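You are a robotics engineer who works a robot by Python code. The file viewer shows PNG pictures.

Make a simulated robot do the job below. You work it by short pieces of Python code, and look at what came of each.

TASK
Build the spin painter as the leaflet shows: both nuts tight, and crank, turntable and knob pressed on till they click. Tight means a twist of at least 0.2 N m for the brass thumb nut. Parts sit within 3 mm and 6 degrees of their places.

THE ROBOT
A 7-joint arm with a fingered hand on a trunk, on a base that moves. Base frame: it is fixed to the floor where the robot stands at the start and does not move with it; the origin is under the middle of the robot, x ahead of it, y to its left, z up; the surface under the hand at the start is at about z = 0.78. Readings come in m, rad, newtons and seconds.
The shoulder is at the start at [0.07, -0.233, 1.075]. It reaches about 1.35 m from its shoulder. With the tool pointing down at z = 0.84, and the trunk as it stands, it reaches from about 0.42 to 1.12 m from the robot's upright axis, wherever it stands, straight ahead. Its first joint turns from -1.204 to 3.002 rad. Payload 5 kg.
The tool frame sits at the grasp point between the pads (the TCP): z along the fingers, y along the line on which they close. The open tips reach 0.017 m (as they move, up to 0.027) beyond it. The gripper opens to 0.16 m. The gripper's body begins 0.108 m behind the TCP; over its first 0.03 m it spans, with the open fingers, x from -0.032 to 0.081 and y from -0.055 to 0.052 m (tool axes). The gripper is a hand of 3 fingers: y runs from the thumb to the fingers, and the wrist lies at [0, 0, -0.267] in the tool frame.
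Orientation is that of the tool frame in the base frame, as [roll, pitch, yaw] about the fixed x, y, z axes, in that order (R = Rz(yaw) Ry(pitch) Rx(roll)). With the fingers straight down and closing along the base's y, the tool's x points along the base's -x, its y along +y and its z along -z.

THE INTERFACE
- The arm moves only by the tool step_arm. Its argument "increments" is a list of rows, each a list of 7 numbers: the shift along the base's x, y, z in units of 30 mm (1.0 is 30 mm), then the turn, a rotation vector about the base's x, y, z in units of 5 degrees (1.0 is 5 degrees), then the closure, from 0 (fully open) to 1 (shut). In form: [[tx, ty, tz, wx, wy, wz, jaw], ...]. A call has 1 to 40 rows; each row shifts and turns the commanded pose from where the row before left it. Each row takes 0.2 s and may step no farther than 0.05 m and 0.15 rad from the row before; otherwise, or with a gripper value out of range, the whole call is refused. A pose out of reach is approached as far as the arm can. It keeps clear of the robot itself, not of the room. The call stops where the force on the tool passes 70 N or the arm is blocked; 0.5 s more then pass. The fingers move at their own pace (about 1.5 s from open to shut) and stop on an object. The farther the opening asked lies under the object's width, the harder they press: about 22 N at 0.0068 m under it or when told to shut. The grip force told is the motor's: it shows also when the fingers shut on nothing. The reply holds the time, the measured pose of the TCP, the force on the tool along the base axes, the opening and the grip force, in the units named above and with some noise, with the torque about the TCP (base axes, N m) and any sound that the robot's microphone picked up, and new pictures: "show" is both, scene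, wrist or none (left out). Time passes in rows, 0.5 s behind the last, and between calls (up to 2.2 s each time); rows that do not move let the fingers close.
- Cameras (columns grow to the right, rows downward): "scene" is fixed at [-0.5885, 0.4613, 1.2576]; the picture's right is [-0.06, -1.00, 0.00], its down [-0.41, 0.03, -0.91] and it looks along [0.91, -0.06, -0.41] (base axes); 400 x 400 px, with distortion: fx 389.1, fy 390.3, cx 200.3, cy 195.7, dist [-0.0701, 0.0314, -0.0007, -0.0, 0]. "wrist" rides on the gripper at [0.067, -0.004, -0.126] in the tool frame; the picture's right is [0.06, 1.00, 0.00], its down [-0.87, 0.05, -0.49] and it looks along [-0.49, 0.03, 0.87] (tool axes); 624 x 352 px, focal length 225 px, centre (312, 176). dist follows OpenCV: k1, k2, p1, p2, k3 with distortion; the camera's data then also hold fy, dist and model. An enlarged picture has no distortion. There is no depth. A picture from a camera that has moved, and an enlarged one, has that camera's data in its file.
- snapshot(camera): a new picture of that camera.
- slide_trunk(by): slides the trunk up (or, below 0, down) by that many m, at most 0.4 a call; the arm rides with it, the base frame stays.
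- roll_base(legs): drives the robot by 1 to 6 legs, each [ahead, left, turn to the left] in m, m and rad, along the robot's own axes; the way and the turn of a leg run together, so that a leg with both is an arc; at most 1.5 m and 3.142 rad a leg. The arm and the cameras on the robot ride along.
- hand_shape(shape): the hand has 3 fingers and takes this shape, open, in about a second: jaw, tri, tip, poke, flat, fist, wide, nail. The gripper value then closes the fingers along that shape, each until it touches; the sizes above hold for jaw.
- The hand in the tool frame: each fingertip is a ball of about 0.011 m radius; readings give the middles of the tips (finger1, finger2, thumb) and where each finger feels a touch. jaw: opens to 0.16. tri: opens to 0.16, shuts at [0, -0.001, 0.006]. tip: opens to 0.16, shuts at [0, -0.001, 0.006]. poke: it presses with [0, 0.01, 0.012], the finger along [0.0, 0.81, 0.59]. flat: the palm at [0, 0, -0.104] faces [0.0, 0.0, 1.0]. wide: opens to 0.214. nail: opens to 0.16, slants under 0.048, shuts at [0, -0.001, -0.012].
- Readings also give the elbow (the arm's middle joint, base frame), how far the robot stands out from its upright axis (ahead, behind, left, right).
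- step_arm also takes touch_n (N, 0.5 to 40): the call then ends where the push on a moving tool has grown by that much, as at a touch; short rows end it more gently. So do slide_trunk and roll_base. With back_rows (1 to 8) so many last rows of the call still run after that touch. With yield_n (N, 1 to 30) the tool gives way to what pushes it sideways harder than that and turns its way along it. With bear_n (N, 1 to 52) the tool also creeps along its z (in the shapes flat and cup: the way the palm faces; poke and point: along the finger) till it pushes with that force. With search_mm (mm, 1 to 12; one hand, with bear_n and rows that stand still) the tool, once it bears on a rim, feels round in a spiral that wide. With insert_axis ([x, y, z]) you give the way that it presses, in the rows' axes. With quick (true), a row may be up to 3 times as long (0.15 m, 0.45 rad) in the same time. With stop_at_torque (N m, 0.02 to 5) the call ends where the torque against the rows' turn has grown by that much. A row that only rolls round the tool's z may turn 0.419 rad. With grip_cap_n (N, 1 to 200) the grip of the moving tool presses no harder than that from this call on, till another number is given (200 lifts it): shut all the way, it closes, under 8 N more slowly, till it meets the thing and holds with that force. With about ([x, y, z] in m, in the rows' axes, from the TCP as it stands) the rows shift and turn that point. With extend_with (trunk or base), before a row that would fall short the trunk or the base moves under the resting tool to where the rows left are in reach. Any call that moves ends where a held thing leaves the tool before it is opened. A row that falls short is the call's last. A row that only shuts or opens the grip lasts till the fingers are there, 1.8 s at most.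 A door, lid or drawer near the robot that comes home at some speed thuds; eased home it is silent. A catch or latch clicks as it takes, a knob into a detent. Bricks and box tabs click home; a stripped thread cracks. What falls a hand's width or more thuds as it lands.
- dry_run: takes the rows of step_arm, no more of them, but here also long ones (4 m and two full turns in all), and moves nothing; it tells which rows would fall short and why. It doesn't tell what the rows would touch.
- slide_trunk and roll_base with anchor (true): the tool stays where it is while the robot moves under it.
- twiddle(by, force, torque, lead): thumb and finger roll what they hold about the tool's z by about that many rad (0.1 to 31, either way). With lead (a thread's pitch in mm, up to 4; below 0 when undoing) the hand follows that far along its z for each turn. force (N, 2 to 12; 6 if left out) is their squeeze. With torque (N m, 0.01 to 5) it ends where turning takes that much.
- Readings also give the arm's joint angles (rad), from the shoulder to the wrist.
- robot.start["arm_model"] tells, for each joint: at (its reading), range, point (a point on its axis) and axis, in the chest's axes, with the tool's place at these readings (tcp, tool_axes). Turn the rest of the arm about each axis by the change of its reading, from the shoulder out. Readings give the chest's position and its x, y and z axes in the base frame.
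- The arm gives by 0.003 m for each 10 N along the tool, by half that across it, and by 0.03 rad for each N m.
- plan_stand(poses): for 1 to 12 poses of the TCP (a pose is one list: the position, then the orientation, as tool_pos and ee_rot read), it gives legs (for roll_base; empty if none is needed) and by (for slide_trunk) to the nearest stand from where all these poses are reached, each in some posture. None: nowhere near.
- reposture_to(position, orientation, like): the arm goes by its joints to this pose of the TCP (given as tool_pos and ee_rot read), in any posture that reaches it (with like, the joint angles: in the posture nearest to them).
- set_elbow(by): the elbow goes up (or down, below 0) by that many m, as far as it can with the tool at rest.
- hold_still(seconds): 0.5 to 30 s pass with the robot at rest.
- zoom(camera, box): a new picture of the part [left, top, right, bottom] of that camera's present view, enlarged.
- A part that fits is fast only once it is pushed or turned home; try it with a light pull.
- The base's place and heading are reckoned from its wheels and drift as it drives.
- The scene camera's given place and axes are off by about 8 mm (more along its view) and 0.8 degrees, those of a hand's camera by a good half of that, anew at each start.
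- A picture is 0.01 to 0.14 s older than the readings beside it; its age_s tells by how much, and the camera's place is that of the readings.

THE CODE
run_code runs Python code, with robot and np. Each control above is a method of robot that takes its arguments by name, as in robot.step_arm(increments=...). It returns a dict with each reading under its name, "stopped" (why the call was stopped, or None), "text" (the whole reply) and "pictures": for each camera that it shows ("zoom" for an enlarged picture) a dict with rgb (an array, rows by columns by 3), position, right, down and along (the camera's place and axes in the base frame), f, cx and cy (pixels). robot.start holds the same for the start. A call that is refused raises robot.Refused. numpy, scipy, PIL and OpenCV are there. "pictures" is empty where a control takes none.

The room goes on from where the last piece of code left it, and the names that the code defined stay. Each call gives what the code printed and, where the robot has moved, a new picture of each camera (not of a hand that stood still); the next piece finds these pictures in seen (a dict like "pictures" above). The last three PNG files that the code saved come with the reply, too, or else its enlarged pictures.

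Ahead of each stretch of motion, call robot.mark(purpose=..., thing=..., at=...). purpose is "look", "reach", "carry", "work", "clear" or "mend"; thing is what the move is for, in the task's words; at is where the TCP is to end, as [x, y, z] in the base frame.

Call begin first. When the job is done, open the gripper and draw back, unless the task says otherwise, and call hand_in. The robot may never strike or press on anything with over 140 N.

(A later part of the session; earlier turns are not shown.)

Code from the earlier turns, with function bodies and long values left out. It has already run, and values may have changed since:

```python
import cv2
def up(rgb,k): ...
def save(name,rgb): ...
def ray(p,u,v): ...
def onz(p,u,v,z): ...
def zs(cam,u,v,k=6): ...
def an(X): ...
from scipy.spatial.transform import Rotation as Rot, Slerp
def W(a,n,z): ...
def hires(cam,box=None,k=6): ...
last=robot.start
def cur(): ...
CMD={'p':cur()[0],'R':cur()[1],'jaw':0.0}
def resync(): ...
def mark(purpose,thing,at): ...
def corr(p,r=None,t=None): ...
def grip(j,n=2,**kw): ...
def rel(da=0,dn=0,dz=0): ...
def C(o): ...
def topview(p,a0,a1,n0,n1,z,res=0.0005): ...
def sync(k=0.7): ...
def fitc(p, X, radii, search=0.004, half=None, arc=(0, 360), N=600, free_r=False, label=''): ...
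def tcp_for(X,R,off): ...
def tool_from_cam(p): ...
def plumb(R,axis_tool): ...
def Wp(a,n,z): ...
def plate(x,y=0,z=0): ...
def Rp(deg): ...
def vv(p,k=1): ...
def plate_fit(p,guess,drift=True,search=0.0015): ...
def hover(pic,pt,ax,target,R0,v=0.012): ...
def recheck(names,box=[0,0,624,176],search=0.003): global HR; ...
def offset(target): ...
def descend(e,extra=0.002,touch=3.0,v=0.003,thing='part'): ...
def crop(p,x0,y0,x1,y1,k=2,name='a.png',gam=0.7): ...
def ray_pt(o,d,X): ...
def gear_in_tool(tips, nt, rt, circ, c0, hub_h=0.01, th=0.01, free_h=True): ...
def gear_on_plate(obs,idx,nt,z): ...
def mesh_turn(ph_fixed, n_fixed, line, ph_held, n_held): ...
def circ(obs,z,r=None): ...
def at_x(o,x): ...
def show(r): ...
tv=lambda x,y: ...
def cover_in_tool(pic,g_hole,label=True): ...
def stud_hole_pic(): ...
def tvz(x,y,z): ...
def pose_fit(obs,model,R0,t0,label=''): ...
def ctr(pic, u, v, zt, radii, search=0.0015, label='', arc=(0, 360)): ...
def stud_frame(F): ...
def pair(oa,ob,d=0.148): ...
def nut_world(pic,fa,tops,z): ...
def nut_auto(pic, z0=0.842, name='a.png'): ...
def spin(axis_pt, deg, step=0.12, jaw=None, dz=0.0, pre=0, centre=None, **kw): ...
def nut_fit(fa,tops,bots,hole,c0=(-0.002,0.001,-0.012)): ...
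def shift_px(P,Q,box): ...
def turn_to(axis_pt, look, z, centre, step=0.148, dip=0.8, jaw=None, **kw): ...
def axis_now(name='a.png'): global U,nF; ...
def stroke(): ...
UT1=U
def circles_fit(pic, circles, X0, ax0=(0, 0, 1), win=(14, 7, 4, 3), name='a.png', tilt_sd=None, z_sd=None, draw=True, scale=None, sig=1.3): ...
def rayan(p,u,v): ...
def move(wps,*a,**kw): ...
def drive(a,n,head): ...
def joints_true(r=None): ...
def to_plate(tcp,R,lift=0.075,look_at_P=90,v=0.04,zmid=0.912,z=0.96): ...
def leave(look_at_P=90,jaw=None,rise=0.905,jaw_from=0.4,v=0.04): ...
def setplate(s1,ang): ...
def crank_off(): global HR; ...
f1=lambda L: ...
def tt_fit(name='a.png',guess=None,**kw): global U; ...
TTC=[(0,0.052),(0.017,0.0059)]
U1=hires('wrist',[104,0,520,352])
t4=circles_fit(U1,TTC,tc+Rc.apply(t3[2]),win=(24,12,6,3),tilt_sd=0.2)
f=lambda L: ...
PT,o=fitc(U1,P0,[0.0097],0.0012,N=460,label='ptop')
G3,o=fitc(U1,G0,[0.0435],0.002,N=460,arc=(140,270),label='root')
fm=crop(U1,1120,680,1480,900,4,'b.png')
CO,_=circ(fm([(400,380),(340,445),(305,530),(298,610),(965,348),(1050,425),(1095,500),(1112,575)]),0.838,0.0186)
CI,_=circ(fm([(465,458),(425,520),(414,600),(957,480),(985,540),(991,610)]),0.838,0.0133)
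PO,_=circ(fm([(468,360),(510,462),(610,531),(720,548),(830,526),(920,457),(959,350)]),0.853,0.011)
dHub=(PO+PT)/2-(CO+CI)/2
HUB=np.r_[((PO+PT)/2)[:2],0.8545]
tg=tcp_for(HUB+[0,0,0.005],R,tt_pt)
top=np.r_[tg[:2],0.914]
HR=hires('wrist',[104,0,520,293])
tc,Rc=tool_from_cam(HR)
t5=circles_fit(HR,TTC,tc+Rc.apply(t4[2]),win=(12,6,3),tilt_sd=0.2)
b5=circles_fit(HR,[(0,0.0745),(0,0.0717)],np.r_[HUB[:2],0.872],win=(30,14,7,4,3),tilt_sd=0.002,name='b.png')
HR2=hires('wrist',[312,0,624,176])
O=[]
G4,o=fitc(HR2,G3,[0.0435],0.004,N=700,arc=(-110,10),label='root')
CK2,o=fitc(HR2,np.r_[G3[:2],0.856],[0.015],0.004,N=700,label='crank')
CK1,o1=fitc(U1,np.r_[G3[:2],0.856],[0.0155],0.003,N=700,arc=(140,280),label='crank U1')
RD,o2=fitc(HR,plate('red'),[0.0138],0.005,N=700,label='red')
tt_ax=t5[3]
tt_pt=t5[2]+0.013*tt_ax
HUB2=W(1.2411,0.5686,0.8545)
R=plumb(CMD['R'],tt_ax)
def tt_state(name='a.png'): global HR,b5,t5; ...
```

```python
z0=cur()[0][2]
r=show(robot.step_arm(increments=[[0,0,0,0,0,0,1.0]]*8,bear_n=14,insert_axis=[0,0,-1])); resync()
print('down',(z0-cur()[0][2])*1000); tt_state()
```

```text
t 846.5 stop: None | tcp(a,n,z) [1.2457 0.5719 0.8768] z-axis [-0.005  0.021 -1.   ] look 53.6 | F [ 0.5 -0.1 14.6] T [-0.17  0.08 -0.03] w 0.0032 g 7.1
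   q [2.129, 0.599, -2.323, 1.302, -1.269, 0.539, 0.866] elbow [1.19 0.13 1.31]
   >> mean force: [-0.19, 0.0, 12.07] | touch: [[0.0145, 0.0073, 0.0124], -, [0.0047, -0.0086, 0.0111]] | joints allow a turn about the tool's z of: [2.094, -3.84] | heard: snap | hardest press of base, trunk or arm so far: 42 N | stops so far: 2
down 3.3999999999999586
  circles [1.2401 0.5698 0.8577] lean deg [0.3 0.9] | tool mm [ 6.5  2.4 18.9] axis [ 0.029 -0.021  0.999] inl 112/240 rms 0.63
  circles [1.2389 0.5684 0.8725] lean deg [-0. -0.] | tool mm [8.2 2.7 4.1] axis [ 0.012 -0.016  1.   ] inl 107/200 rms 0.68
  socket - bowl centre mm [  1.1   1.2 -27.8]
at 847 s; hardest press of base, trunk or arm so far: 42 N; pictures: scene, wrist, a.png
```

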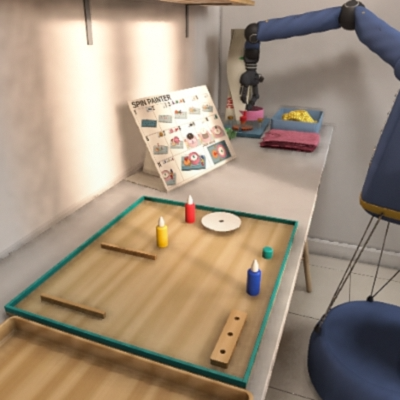

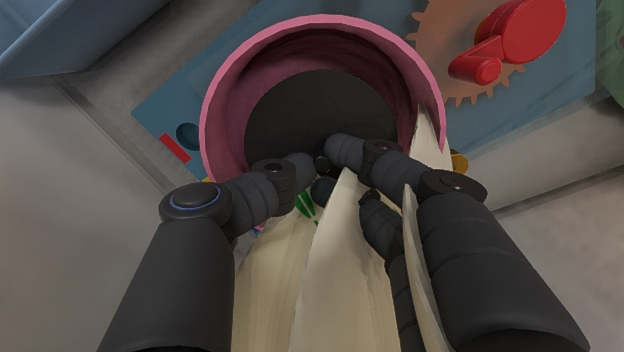

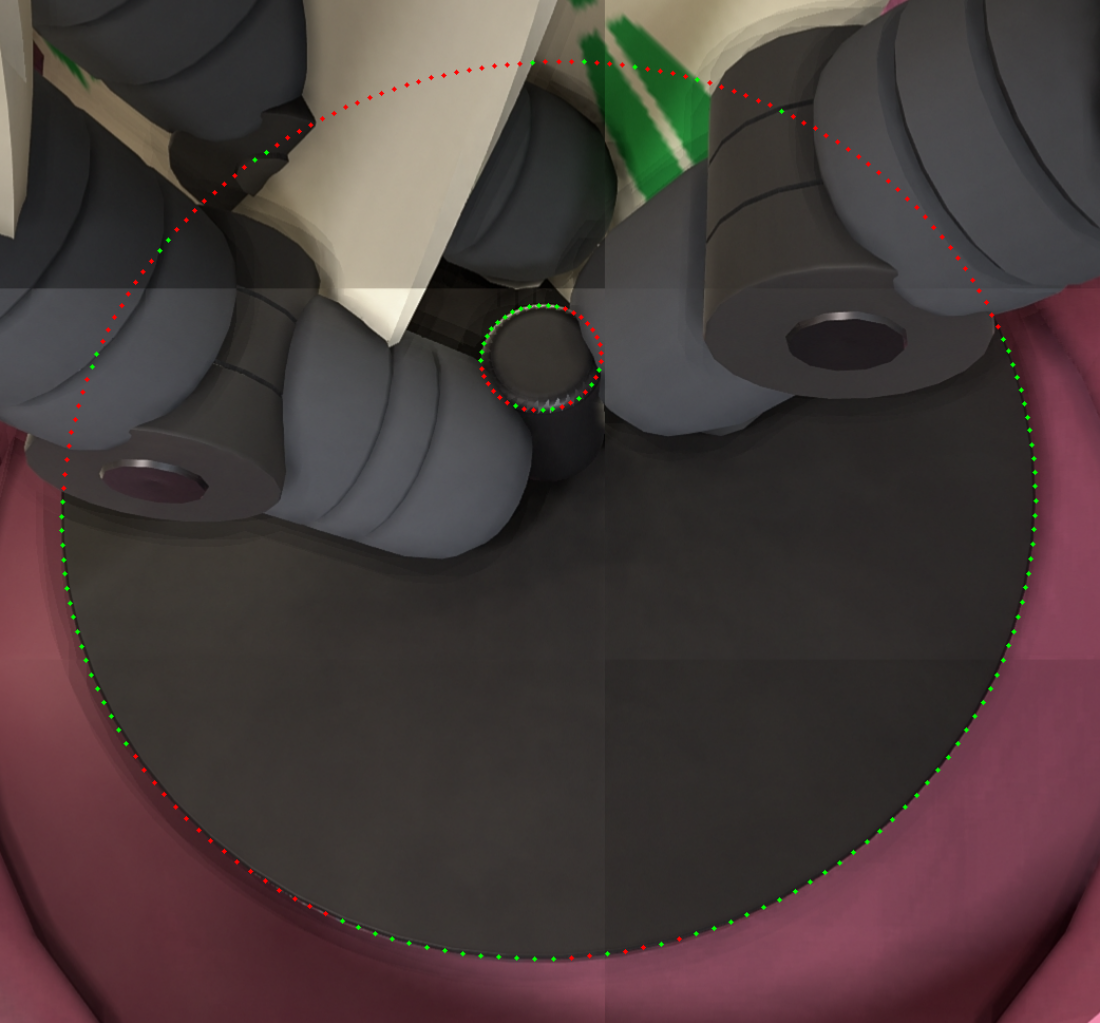

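```python
mark('clear','black turntable',CMD['p']+[0,0,0.03])
r=move([(CMD['p']+[0,0,0.004],None)],v=0.004,blend=0,ease=False,check=False)
r=grip(0.80,2)
HR=hires('wrist',[104,0,520,293]); tc,Rc=tool_from_cam(HR)
t6=circles_fit(HR,TTC,t5[0],win=(20,12,6,3),tilt_sd=0.2)
b6=circles_fit(HR,[(0,0.0745)],b5[0],win=(30,14,7,4,3),tilt_sd=0.002,draw=False)
print('turntable - bowl',(an(t6[0]-b6[0])*1000).round(1))
tv=topview(corr(UT1),-0.02,0.30,0.30,0.62,0.802,res=0.0003); save('b.png',tv); print(tv.shape)
```

```text
t 847.1 stop: None | tcp(a,n,z) [1.2457 0.5713 0.8771] z-axis [-0.004  0.023 -1.   ] look 53.7 | F [-0.1 -0.3  5. ] T [ 0.   -0.01  0.01] w 0.0028 g 7.1
   q [2.131, 0.6, -2.321, 1.309, -1.271, 0.534, 0.867] elbow [1.19 0.13 1.31]
   >> touch: [[0.0118, 0.0071, 0.0098], -, [0.0041, -0.0058, 0.0069]] | joints allow a turn about the tool's z of: [2.094, -3.84] | hardest press of base, trunk or arm so far: 42 N | stops so far: 2
   err mm [ 0.  -0.5 -3.7] deg 0.13
t 849.3 stop: None | tcp(a,n,z) [1.2465 0.5729 0.8775] z-axis [-0.001  0.023 -1.   ] look 53.7 | F [-0.4  0.8 -0.6] T [-0.01 -0.03  0.03] w 0.0331 g 0.1
   q [2.133, 0.602, -2.32, 1.311, -1.271, 0.532, 0.867] elbow [1.19 0.13 1.31]
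   >> mean force: [-0.03, 0.01, 0.6] | touch: [-, -, [0.0076, -0.0313, 0.018]] | joints allow a turn about the tool's z of: [2.094, -3.84] | hardest press of base, trunk or arm so far: 42 N | stops so far: 2
  circles [1.2406 0.5696 0.8589] lean deg [-0.2  0.1] | tool mm [ 6.5  3.8 19.2] axis [ 0.015 -0.02   1.   ] inl 111/240 rms 0.59
  circles [1.2401 0.5675 0.8735] lean deg [-0. -0.] | tool mm [8.3 3.2 4.6] axis [ 0.016 -0.016  1.   ] inl 107/200 rms 0.65
turntable - bowl [  0.5   2.1 -14.5]
(1067, 1067, 3)
at 849 s; hardest press of base, trunk or arm so far: 42 N; pictures: scene, wrist, a.png, b.png
```

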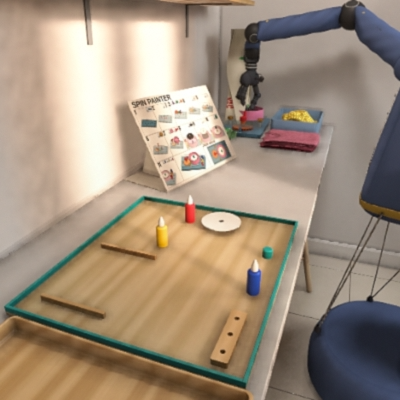

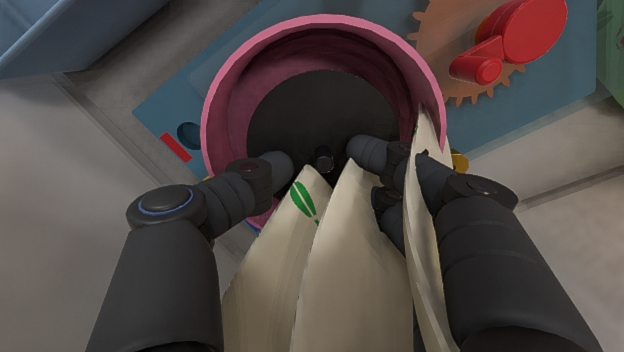

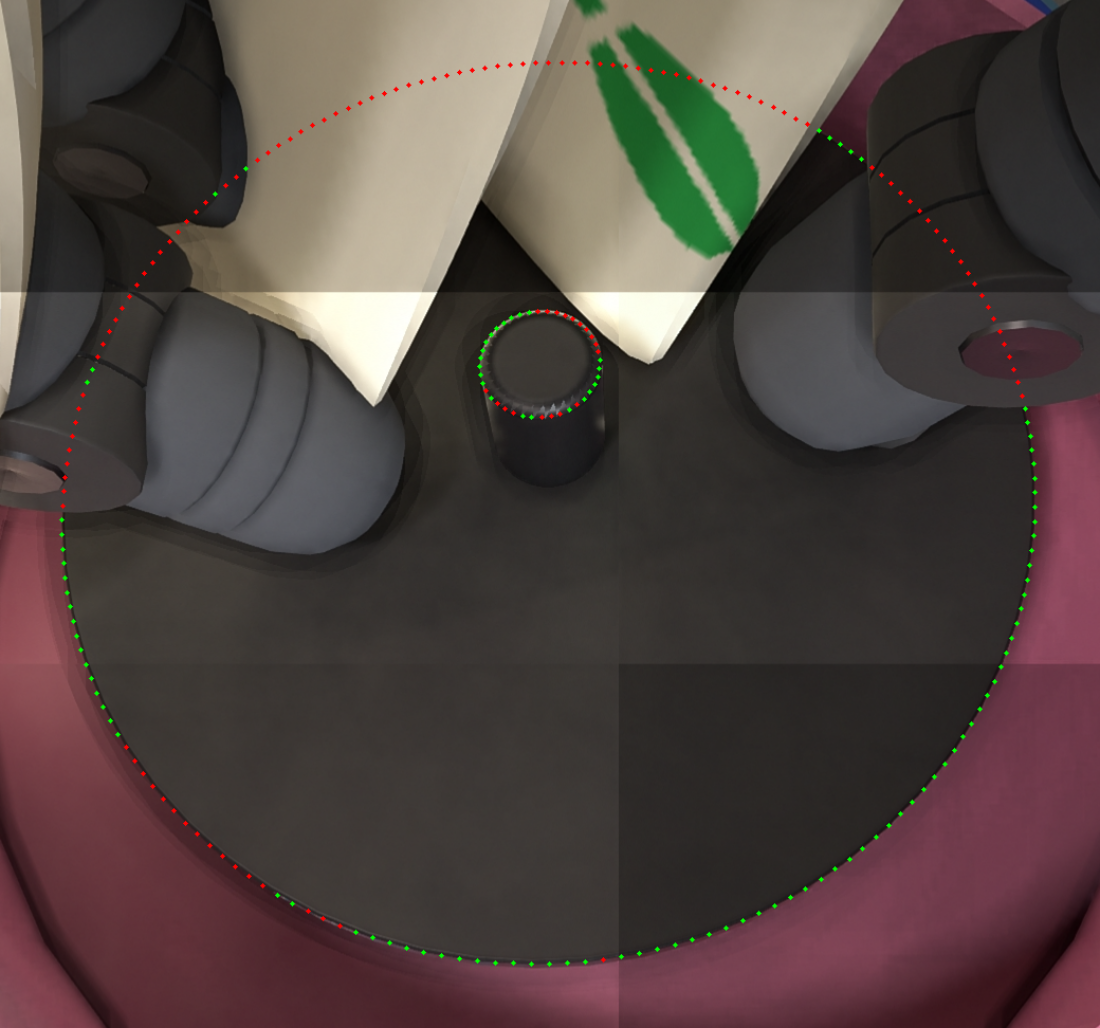

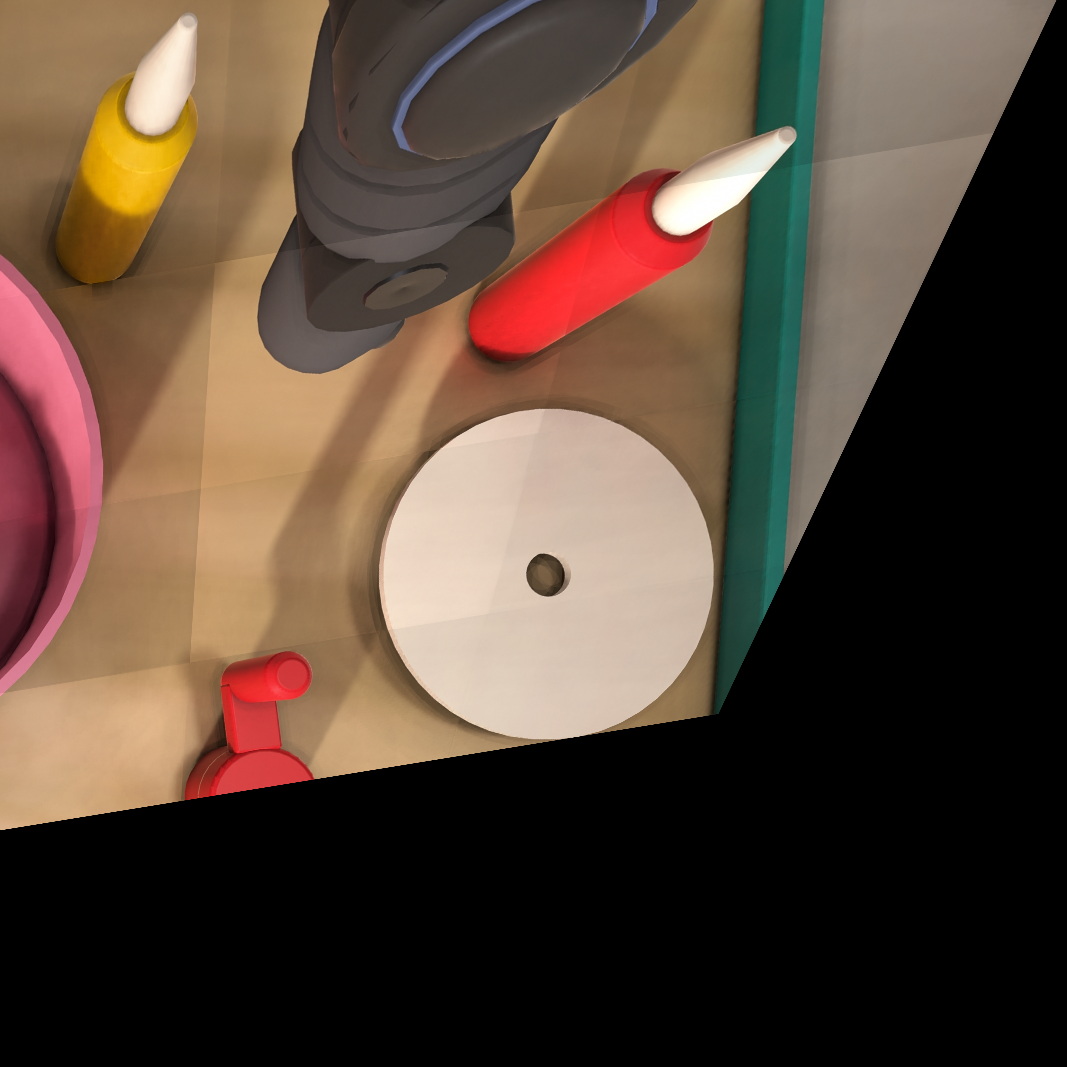

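```python
dTT=t6[0]-b6[0]
r=leave(look_at_P=35,jaw=0.30,jaw_from=0.45)
DS=np.array([0.114,0.436])
mark('reach','white disc',Wp(*DS,0.811))
drive(0.32,-0.18,98)
R=Rp(48); tg=Wp(DS[0],DS[1],0.865)
r=move([(np.r_[(CMD['p']*0.15+tg*0.85)[:2],0.915],R),(tg,R)],blend=0.05,extra=1)
U=hires('wrist',[104,0,520,293])
save('a.png',cv2.resize(U['rgb'][::-1,::-1],(1400,986),interpolation=cv2.INTER_AREA))
S=hires('scene',[180,160,270,250]); save('b.png',up(S['rgb'],2))
print([l for l in last['text'].split('\n') if l.startswith('fingertips')])
```

```text
t 852.9 stop: None | tcp(a,n,z) [0.9039 0.3421 0.9556] z-axis [ 0.003  0.    -1.   ] look 30.7 | F [-1.1  0.8 -1.3] T [-0.   -0.02  0.02] w 0.1086 g 0.1
   q [2.391, 0.693, -2.03, 2.248, -1.269, 0.532, 2.135] elbow [1.19 0.03 1.4 ]
   >> joints allow a turn about the tool's z of: [0.873, -5.061] | hardest press of base, trunk or arm so far: 42 N | stops so far: 2
   err mm [ 1.   0.9 -4.4] deg 0.2
t 854.9 stop: None | tcp(a,n,z) [0.4524 0.397  0.956 ] z-axis [ 0.001  0.001 -1.   ] look 57.1 | F [-0.1  0.9  0. ] T [-0.01  0.   -0.01] w 0.1087 g 0.0
   q [2.389, 0.691, -2.028, 2.246, -1.267, 0.532, 2.136] elbow [0.85 0.24 1.39]
   >> hardest press of base, trunk or arm so far: 42 N | stops so far: 2
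   base [ 0.3144 -0.1878] 94.2
t 857.6 stop: None | tcp(a,n,z) [0.153  0.4417 0.8655] z-axis [ 0.003  0.002 -1.   ] look 43.8 | F [ 0.2  0.1 -0.5] T [0.   0.   0.02] w 0.1087 g 0.0
   q [2.135, 0.154, -1.932, 1.902, -1.141, 0.435, 2.616] elbow [0.56 0.38 1.37]
   >> joints allow a turn about the tool's z of: [0.349, -5.934] | hardest press of base, trunk or arm so far: 42 N | stops so far: 2
   err mm [1.8 0.7 0.5] deg 0.23
['fingertips: [[0.0153, 0.0654, 0.0077], [-0.0152, 0.0674, 0.0068], [0.0002, -0.0678, 0.005]]']
at 858 s; hardest press of base, trunk or arm so far: 42 N; pictures: scene, wrist, a.png, b.png
```

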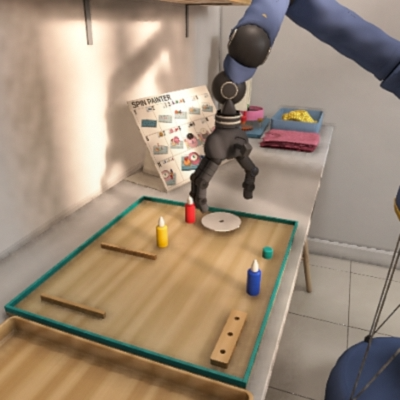

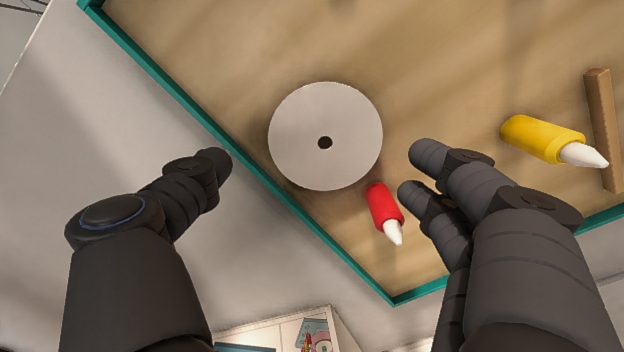

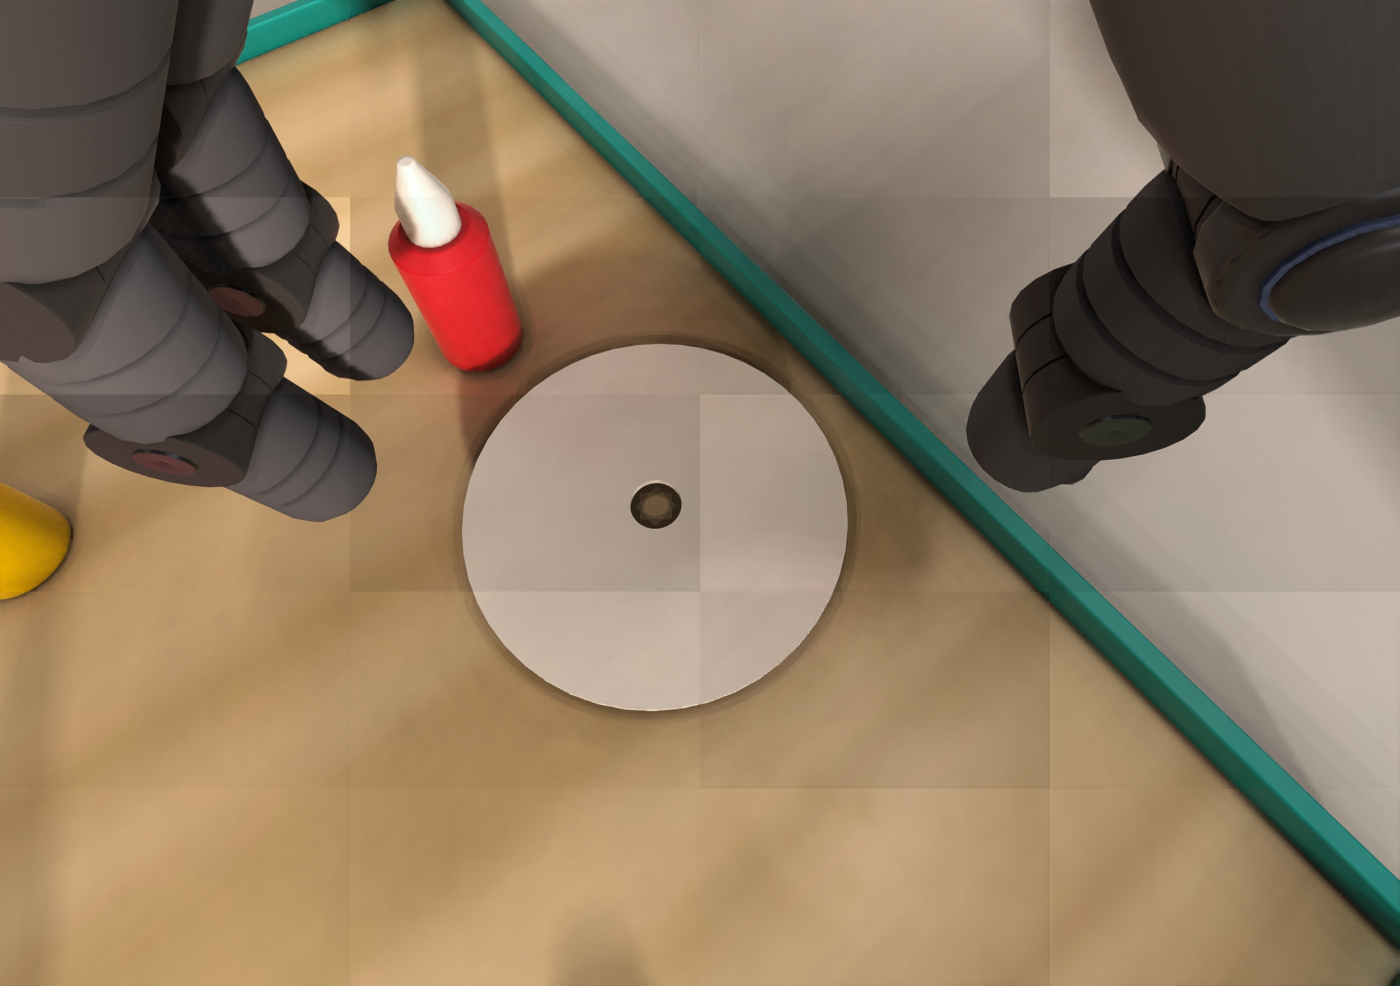

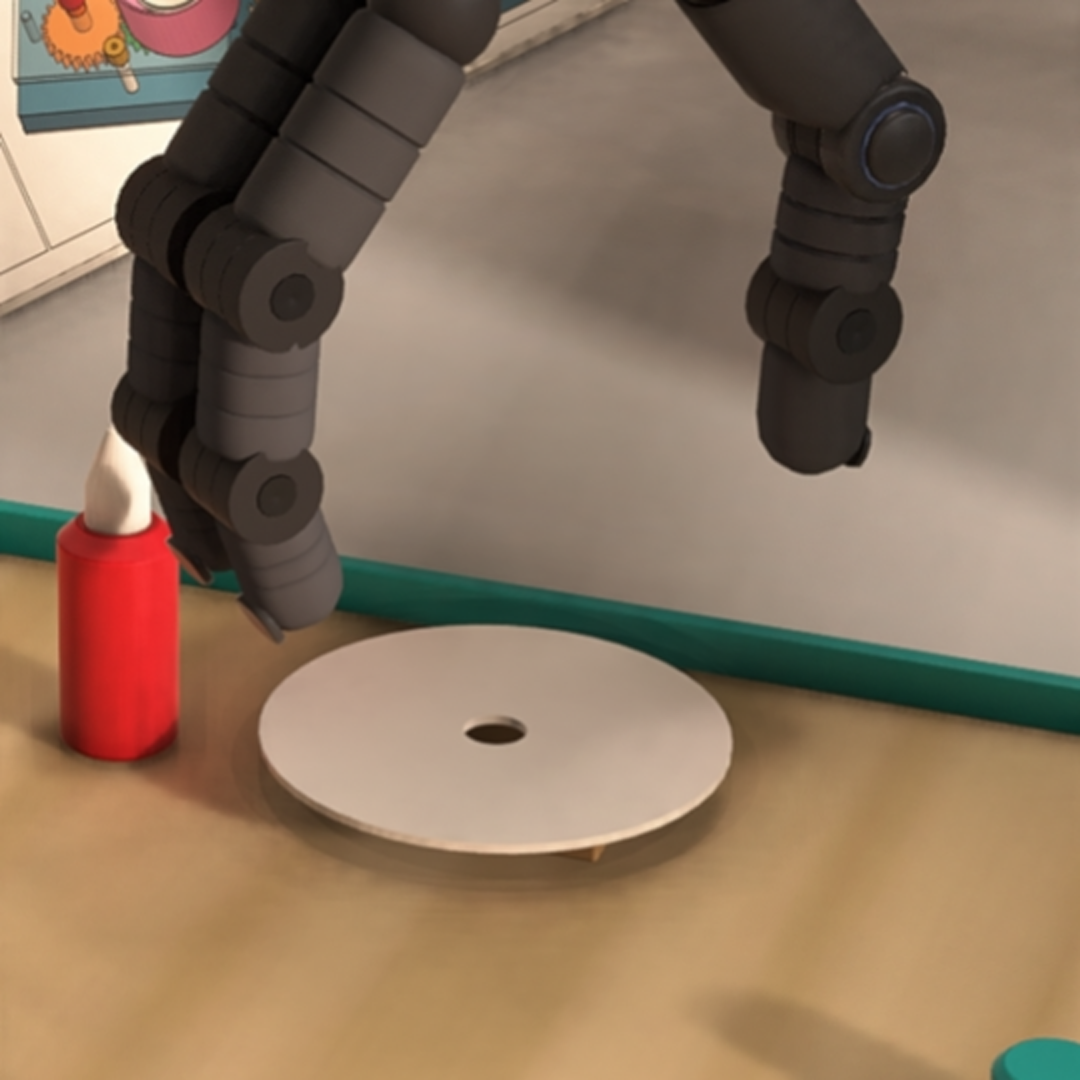

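```python
UD=U; h,w=U['rgb'].shape[:2]; f=lambda L:[(U,w-1-u*w/1400,h-1-v*h/986) for u,v in L]
tc,Rc=tool_from_cam(U)
def onx(ob,x):
    o,d=ray(corr(ob[0]),ob[1],ob[2]); o=Rc.inv().apply(o-tc); d=Rc.inv().apply(d); return (o+d*(x-o[0])/d[0])*1000
for x in (0.026,0.027,0.028): print('f1 cap',onx(f([(165,461)])[0],x).round(1),'f2 cap',onx(f([(239,301)])[0],x-0.03).round(1),'thumb cap',onx(f([(1115,430)])[0],x-0.0135).round(1))
DSC=[(0,0.0496),(0,0.0066)]
D0=onz(*C(f([(656,504)])[0]),0.803)
O=[]
D,o=fitc(U,D0,[0.0496],0.002,N=700,free_r=True,label='disc');O.append(o)
Dh,o=fitc(U,D0,[0.0066],0.002,N=700,free_r=True,label='hole');O.append(o)
save('a.png',np.hstack(O))
h1,w1=UT1['rgb'].shape[:2]
for z in (0.80,0.802,0.804,0.806):
    X1=W(0.1444,0.4478,0.802); o_=corr(UT1)['position']; X1=o_+(X1-o_)*(z-o_[2])/(0.802-o_[2])
    o_=corr(U)['position']; X2=o_+(D-o_)*(z-o_[2])/(0.803-o_[2])
    fitc(UT1,X1,[0.0496*(corr(UT1)['position'][2]-z)/(corr(UT1)['position'][2]-0.802)],0.001,N=500,free_r=True,arc=(-80,100),label='UT1 %.3f'%z) if z==0.802 else None
print(corr(U)['position'][2],corr(UT1)['position'][2])
Sz=zs('scene',205,208,6); save('b.png',(255*(up(Sz['rgb'][100:300,100:300].copy(),6)/255.)**0.6).astype(np.uint8))
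```

```text
f1 cap [ 26.   76.7 -17.6] f2 cap [ -4.   76.2 -17.8] thumb cap [ 12.5 -67.5 -20.1]
f1 cap [ 27.   74.8 -20.1] f2 cap [ -3.   75.1 -19.3] thumb cap [ 13.5 -66.5 -22. ]
f1 cap [ 28.   72.8 -22.6] f2 cap [ -2.   74.  -20.7] thumb cap [ 14.5 -65.4 -23.8]
  fit disc [0.1485 0.4492 0.803 ] off mm [-0.   0.1] score 1.00 r x1.000
  fit hole [0.1482 0.4489 0.803 ] off mm [-0.3 -0.2] score 0.99 r x0.971
  fit UT1 0.802 [0.1444 0.448  0.802 ] off mm [0.  0.2] score 0.99 r x0.999
0.987375626718199 1.0213871497176148
at 858 s; hardest press of base, trunk or arm so far: 42 N; pictures: a.png, b.png
```

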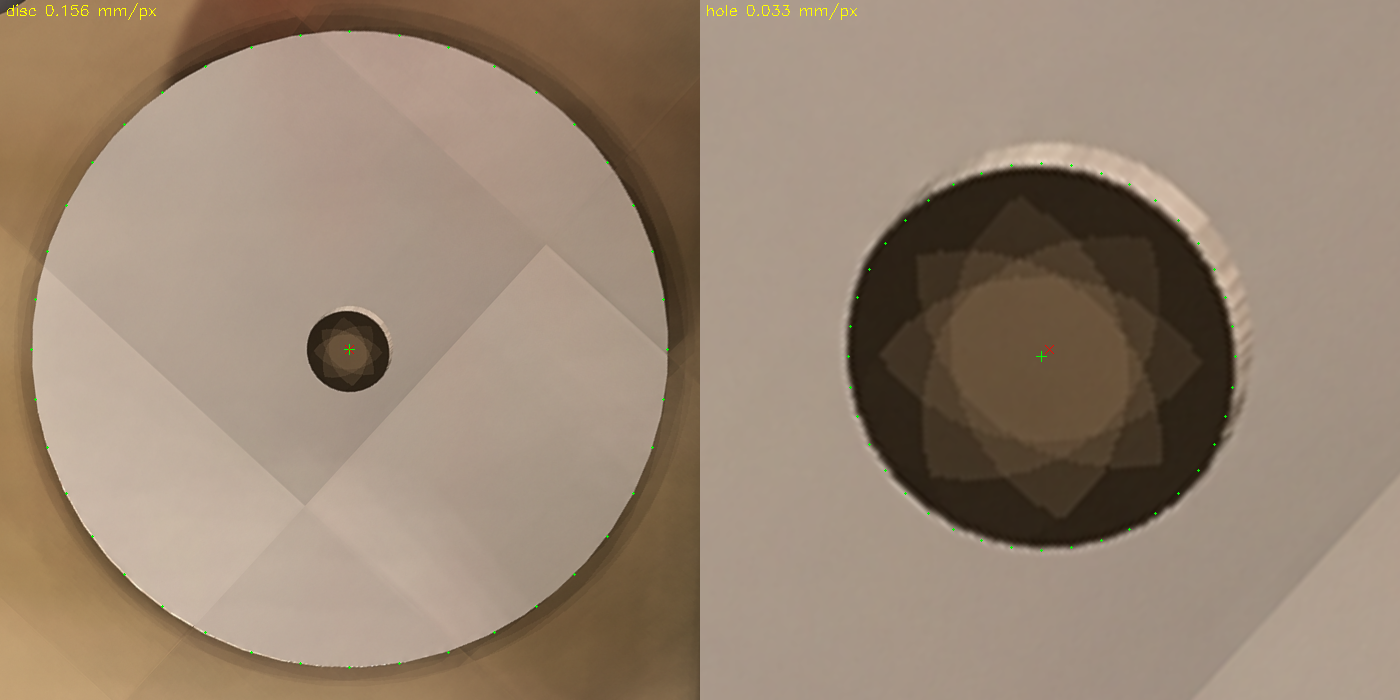

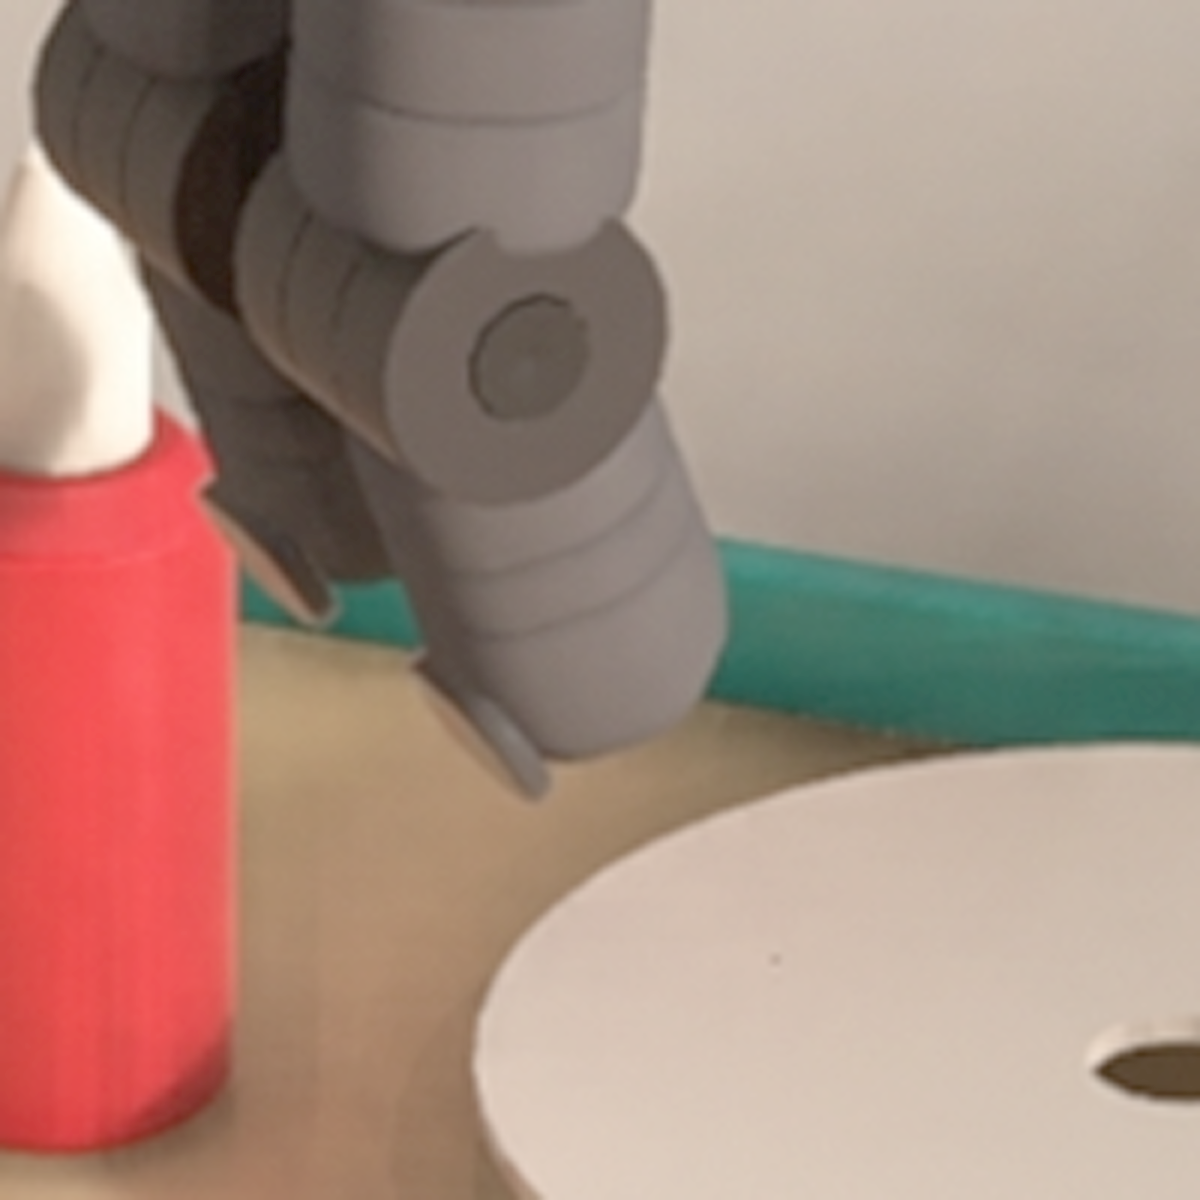

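```python
DSC=[(0,0.05),(0,0.0066)]
d0=circles_fit(U,DSC,np.r_[D[:2],0.802],win=(8,4,3),tilt_sd=0.003,draw=False)
CMD['p'],CMD['R']=tool_from_cam(U)
R=Rp(48)*Rot.from_rotvec([np.radians(-1.0),0,0]); tg=tcp_for(d0[0],R,[0,0.002,0.007])
mark('reach','white disc',tg)
r=move([(tg+[0,0,0.03],R),(tg,R)],v=0.014,blend=0.02,extra=1)
def disc_fit(guess,name='a.png',**kw):
    global U
    U=hires('wrist',[208,59,416,235]); return circles_fit(U,DSC,guess,name=name,**kw)
d1=disc_fit(d0[0],win=(16,8,4,3),tilt_sd=0.01)
S=hires('scene',[188,185,254,251]); save('b.png',up(S['rgb'],3))
print([l for l in last['text'].split('\n') if l.startswith('fingertips')])
```

```text
circles [0.1488 0.4497 0.8015] lean deg [-0.1 -0.1] | tool mm [-3.1  8.1 63. ] axis [ 0.002 -0.     1.   ] inl 212/241 rms 0.62
t 859.5 stop: None | tcp(a,n,z) [0.1505 0.4474 0.8083] z-axis [-0.01   0.008 -1.   ] look 43.7 | F [-0.8  0.3 -0.5] T [-0.02 -0.03 -0.02] w 0.1087 g 0.0
   q [2.065, 0.143, -1.97, 1.902, -1.103, 0.346, 2.621] elbow [0.55 0.4  1.33]
   >> joints allow a turn about the tool's z of: [0.349, -5.76] | hardest press of base, trunk or arm so far: 42 N | stops so far: 2
   err mm [ 0.2 -0.8 -0.2] deg 0.31
  circles [0.1502 0.4502 0.8002] lean deg [-0.4 -0.4] | tool mm [-0.2  2.   7.2] axis [-0.012 -0.011  1.   ] inl 215/241 rms 0.58
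['fingertips: [[0.0153, 0.0654, 0.0077], [-0.0152, 0.0674, 0.0068], [0.0002, -0.0678, 0.005]]']
at 860 s; hardest press of base, trunk or arm so far: 42 N; pictures: scene, wrist, a.png, b.png
```

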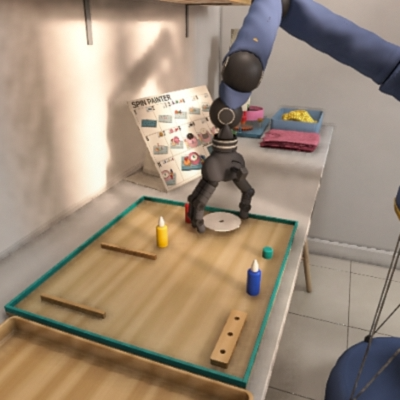

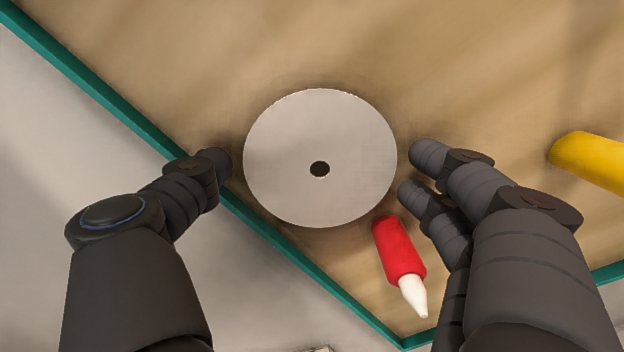

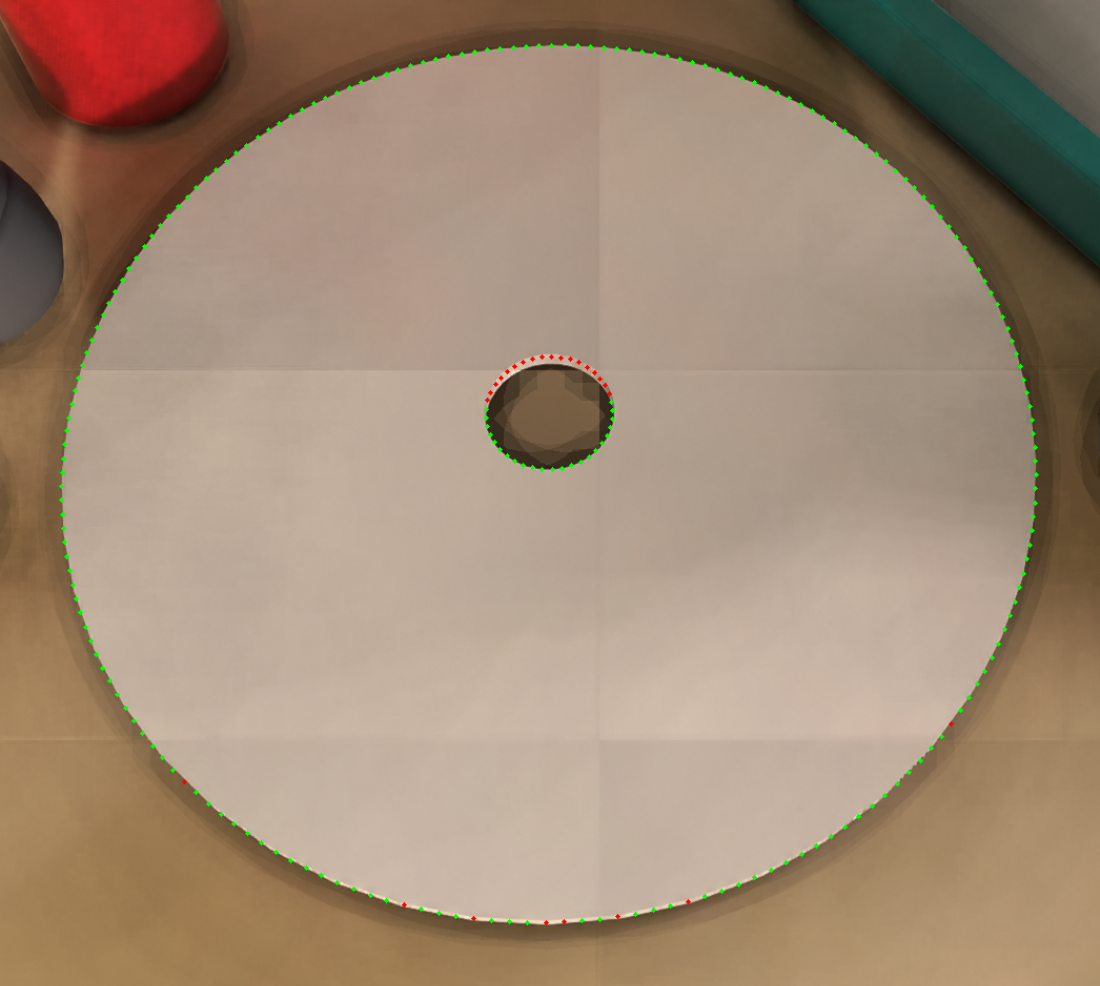

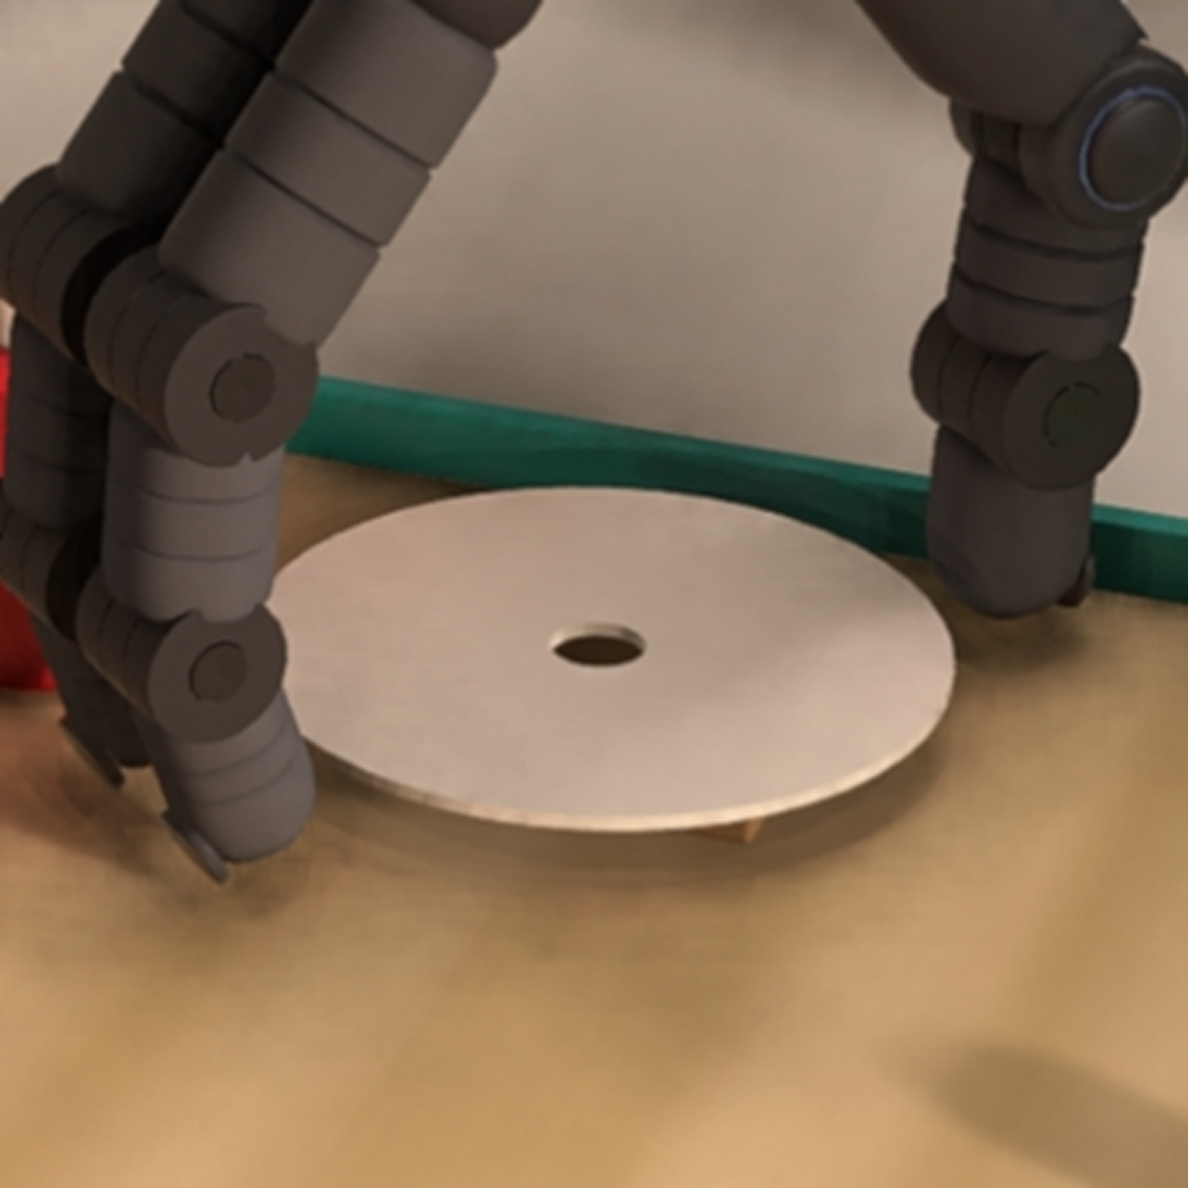

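```python
r=grip(0.5,5,grip_cap_n=4)
print([l for l in r['text'].split('\n') if l.startswith('fingertips')])
d2=disc_fit(d1[0],win=(24,12,6,3),tilt_sd=0.05,draw=False)
mark('carry','white disc',plate('ptop',0,0.033))
sync(); r=move([(rel(0,0,0.02),None)],v=0.005,ease=False,check=False,extra=1)
tc,Rc=cur(); d3=disc_fit(tc+Rc.apply(d2[2]),win=(24,12,6,3),tilt_sd=0.2)
S=hires('scene',[188,180,254,246]); save('b.png',up(S['rgb'],3))
print([l for l in last['text'].split('\n') if l.startswith('fingertips')])
```

```text
t 860.9 stop: stopped in row 3: the held thing left the tool; the commanded pose is now the measured one | tcp(a,n,z) [0.1506 0.4473 0.8084] z-axis [-0.01   0.008 -1.   ] look 43.7 | F [-0.7  0.   0.8] T [ 0.03  0.03 -0.05] w 0.0903 g 4.4
   q [2.065, 0.143, -1.97, 1.902, -1.103, 0.346, 2.621] elbow [0.55 0.4  1.33]
   >> mean force: [-0.02, 0.1, -0.01] | touch: [[0.0104, 0.0471, 0.0083], [-0.0119, 0.0453, 0.0066], [-0.0019, -0.0487, 0.0061]] | joints allow a turn about the tool's z of: [0.349, -5.76] | hardest press of base, trunk or arm so far: 42 N | stops so far: 2 | stopped in row 3: the held thing left the tool; the commanded pose is now the measured one
['fingertips: [[0.0151, 0.0541, 0.007], [-0.0149, 0.0537, 0.0061], [0.0007, -0.0593, 0.0046]]']
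  circles [0.1525 0.4496 0.8002] lean deg [-0.5 -0.5] | tool mm [-1.5 -0.   7.3] axis [-0.013 -0.01   1.   ] inl 191/241 rms 0.56
t 862.3 stop: None | tcp(a,n,z) [0.1507 0.448  0.8299] z-axis [-0.01   0.008 -1.   ] look 43.7 | F [ 0.   0.2 -0.6] T [-0.01  0.03  0.  ] w 0.0902 g 4.0
   q [2.084, 0.148, -1.951, 1.899, -1.121, 0.374, 2.616] elbow [0.56 0.4  1.34]
   >> touch: [[0.0108, 0.0457, 0.0076], [-0.0129, 0.0464, 0.0084], [-0.0018, -0.0489, 0.0078]] | joints allow a turn about the tool's z of: [0.349, -5.934] | hardest press of base, trunk or arm so far: 42 N | stops so far: 2
   err mm [0.2 0.5 1.5] deg 0.09
  circles [0.1511 0.4508 0.8222] lean deg [-0.5 -0.6] | tool mm [-1.6  0.7  7.4] axis [-0.014 -0.011  1.   ] inl 192/241 rms 0.61
['fingertips: [[0.0151, 0.0541, 0.007], [-0.0149, 0.0537, 0.0061], [0.0007, -0.0593, 0.0046]]']
at 862 s; hardest press of base, trunk or arm so far: 42 N; pictures: scene, wrist, a.png, b.png
```

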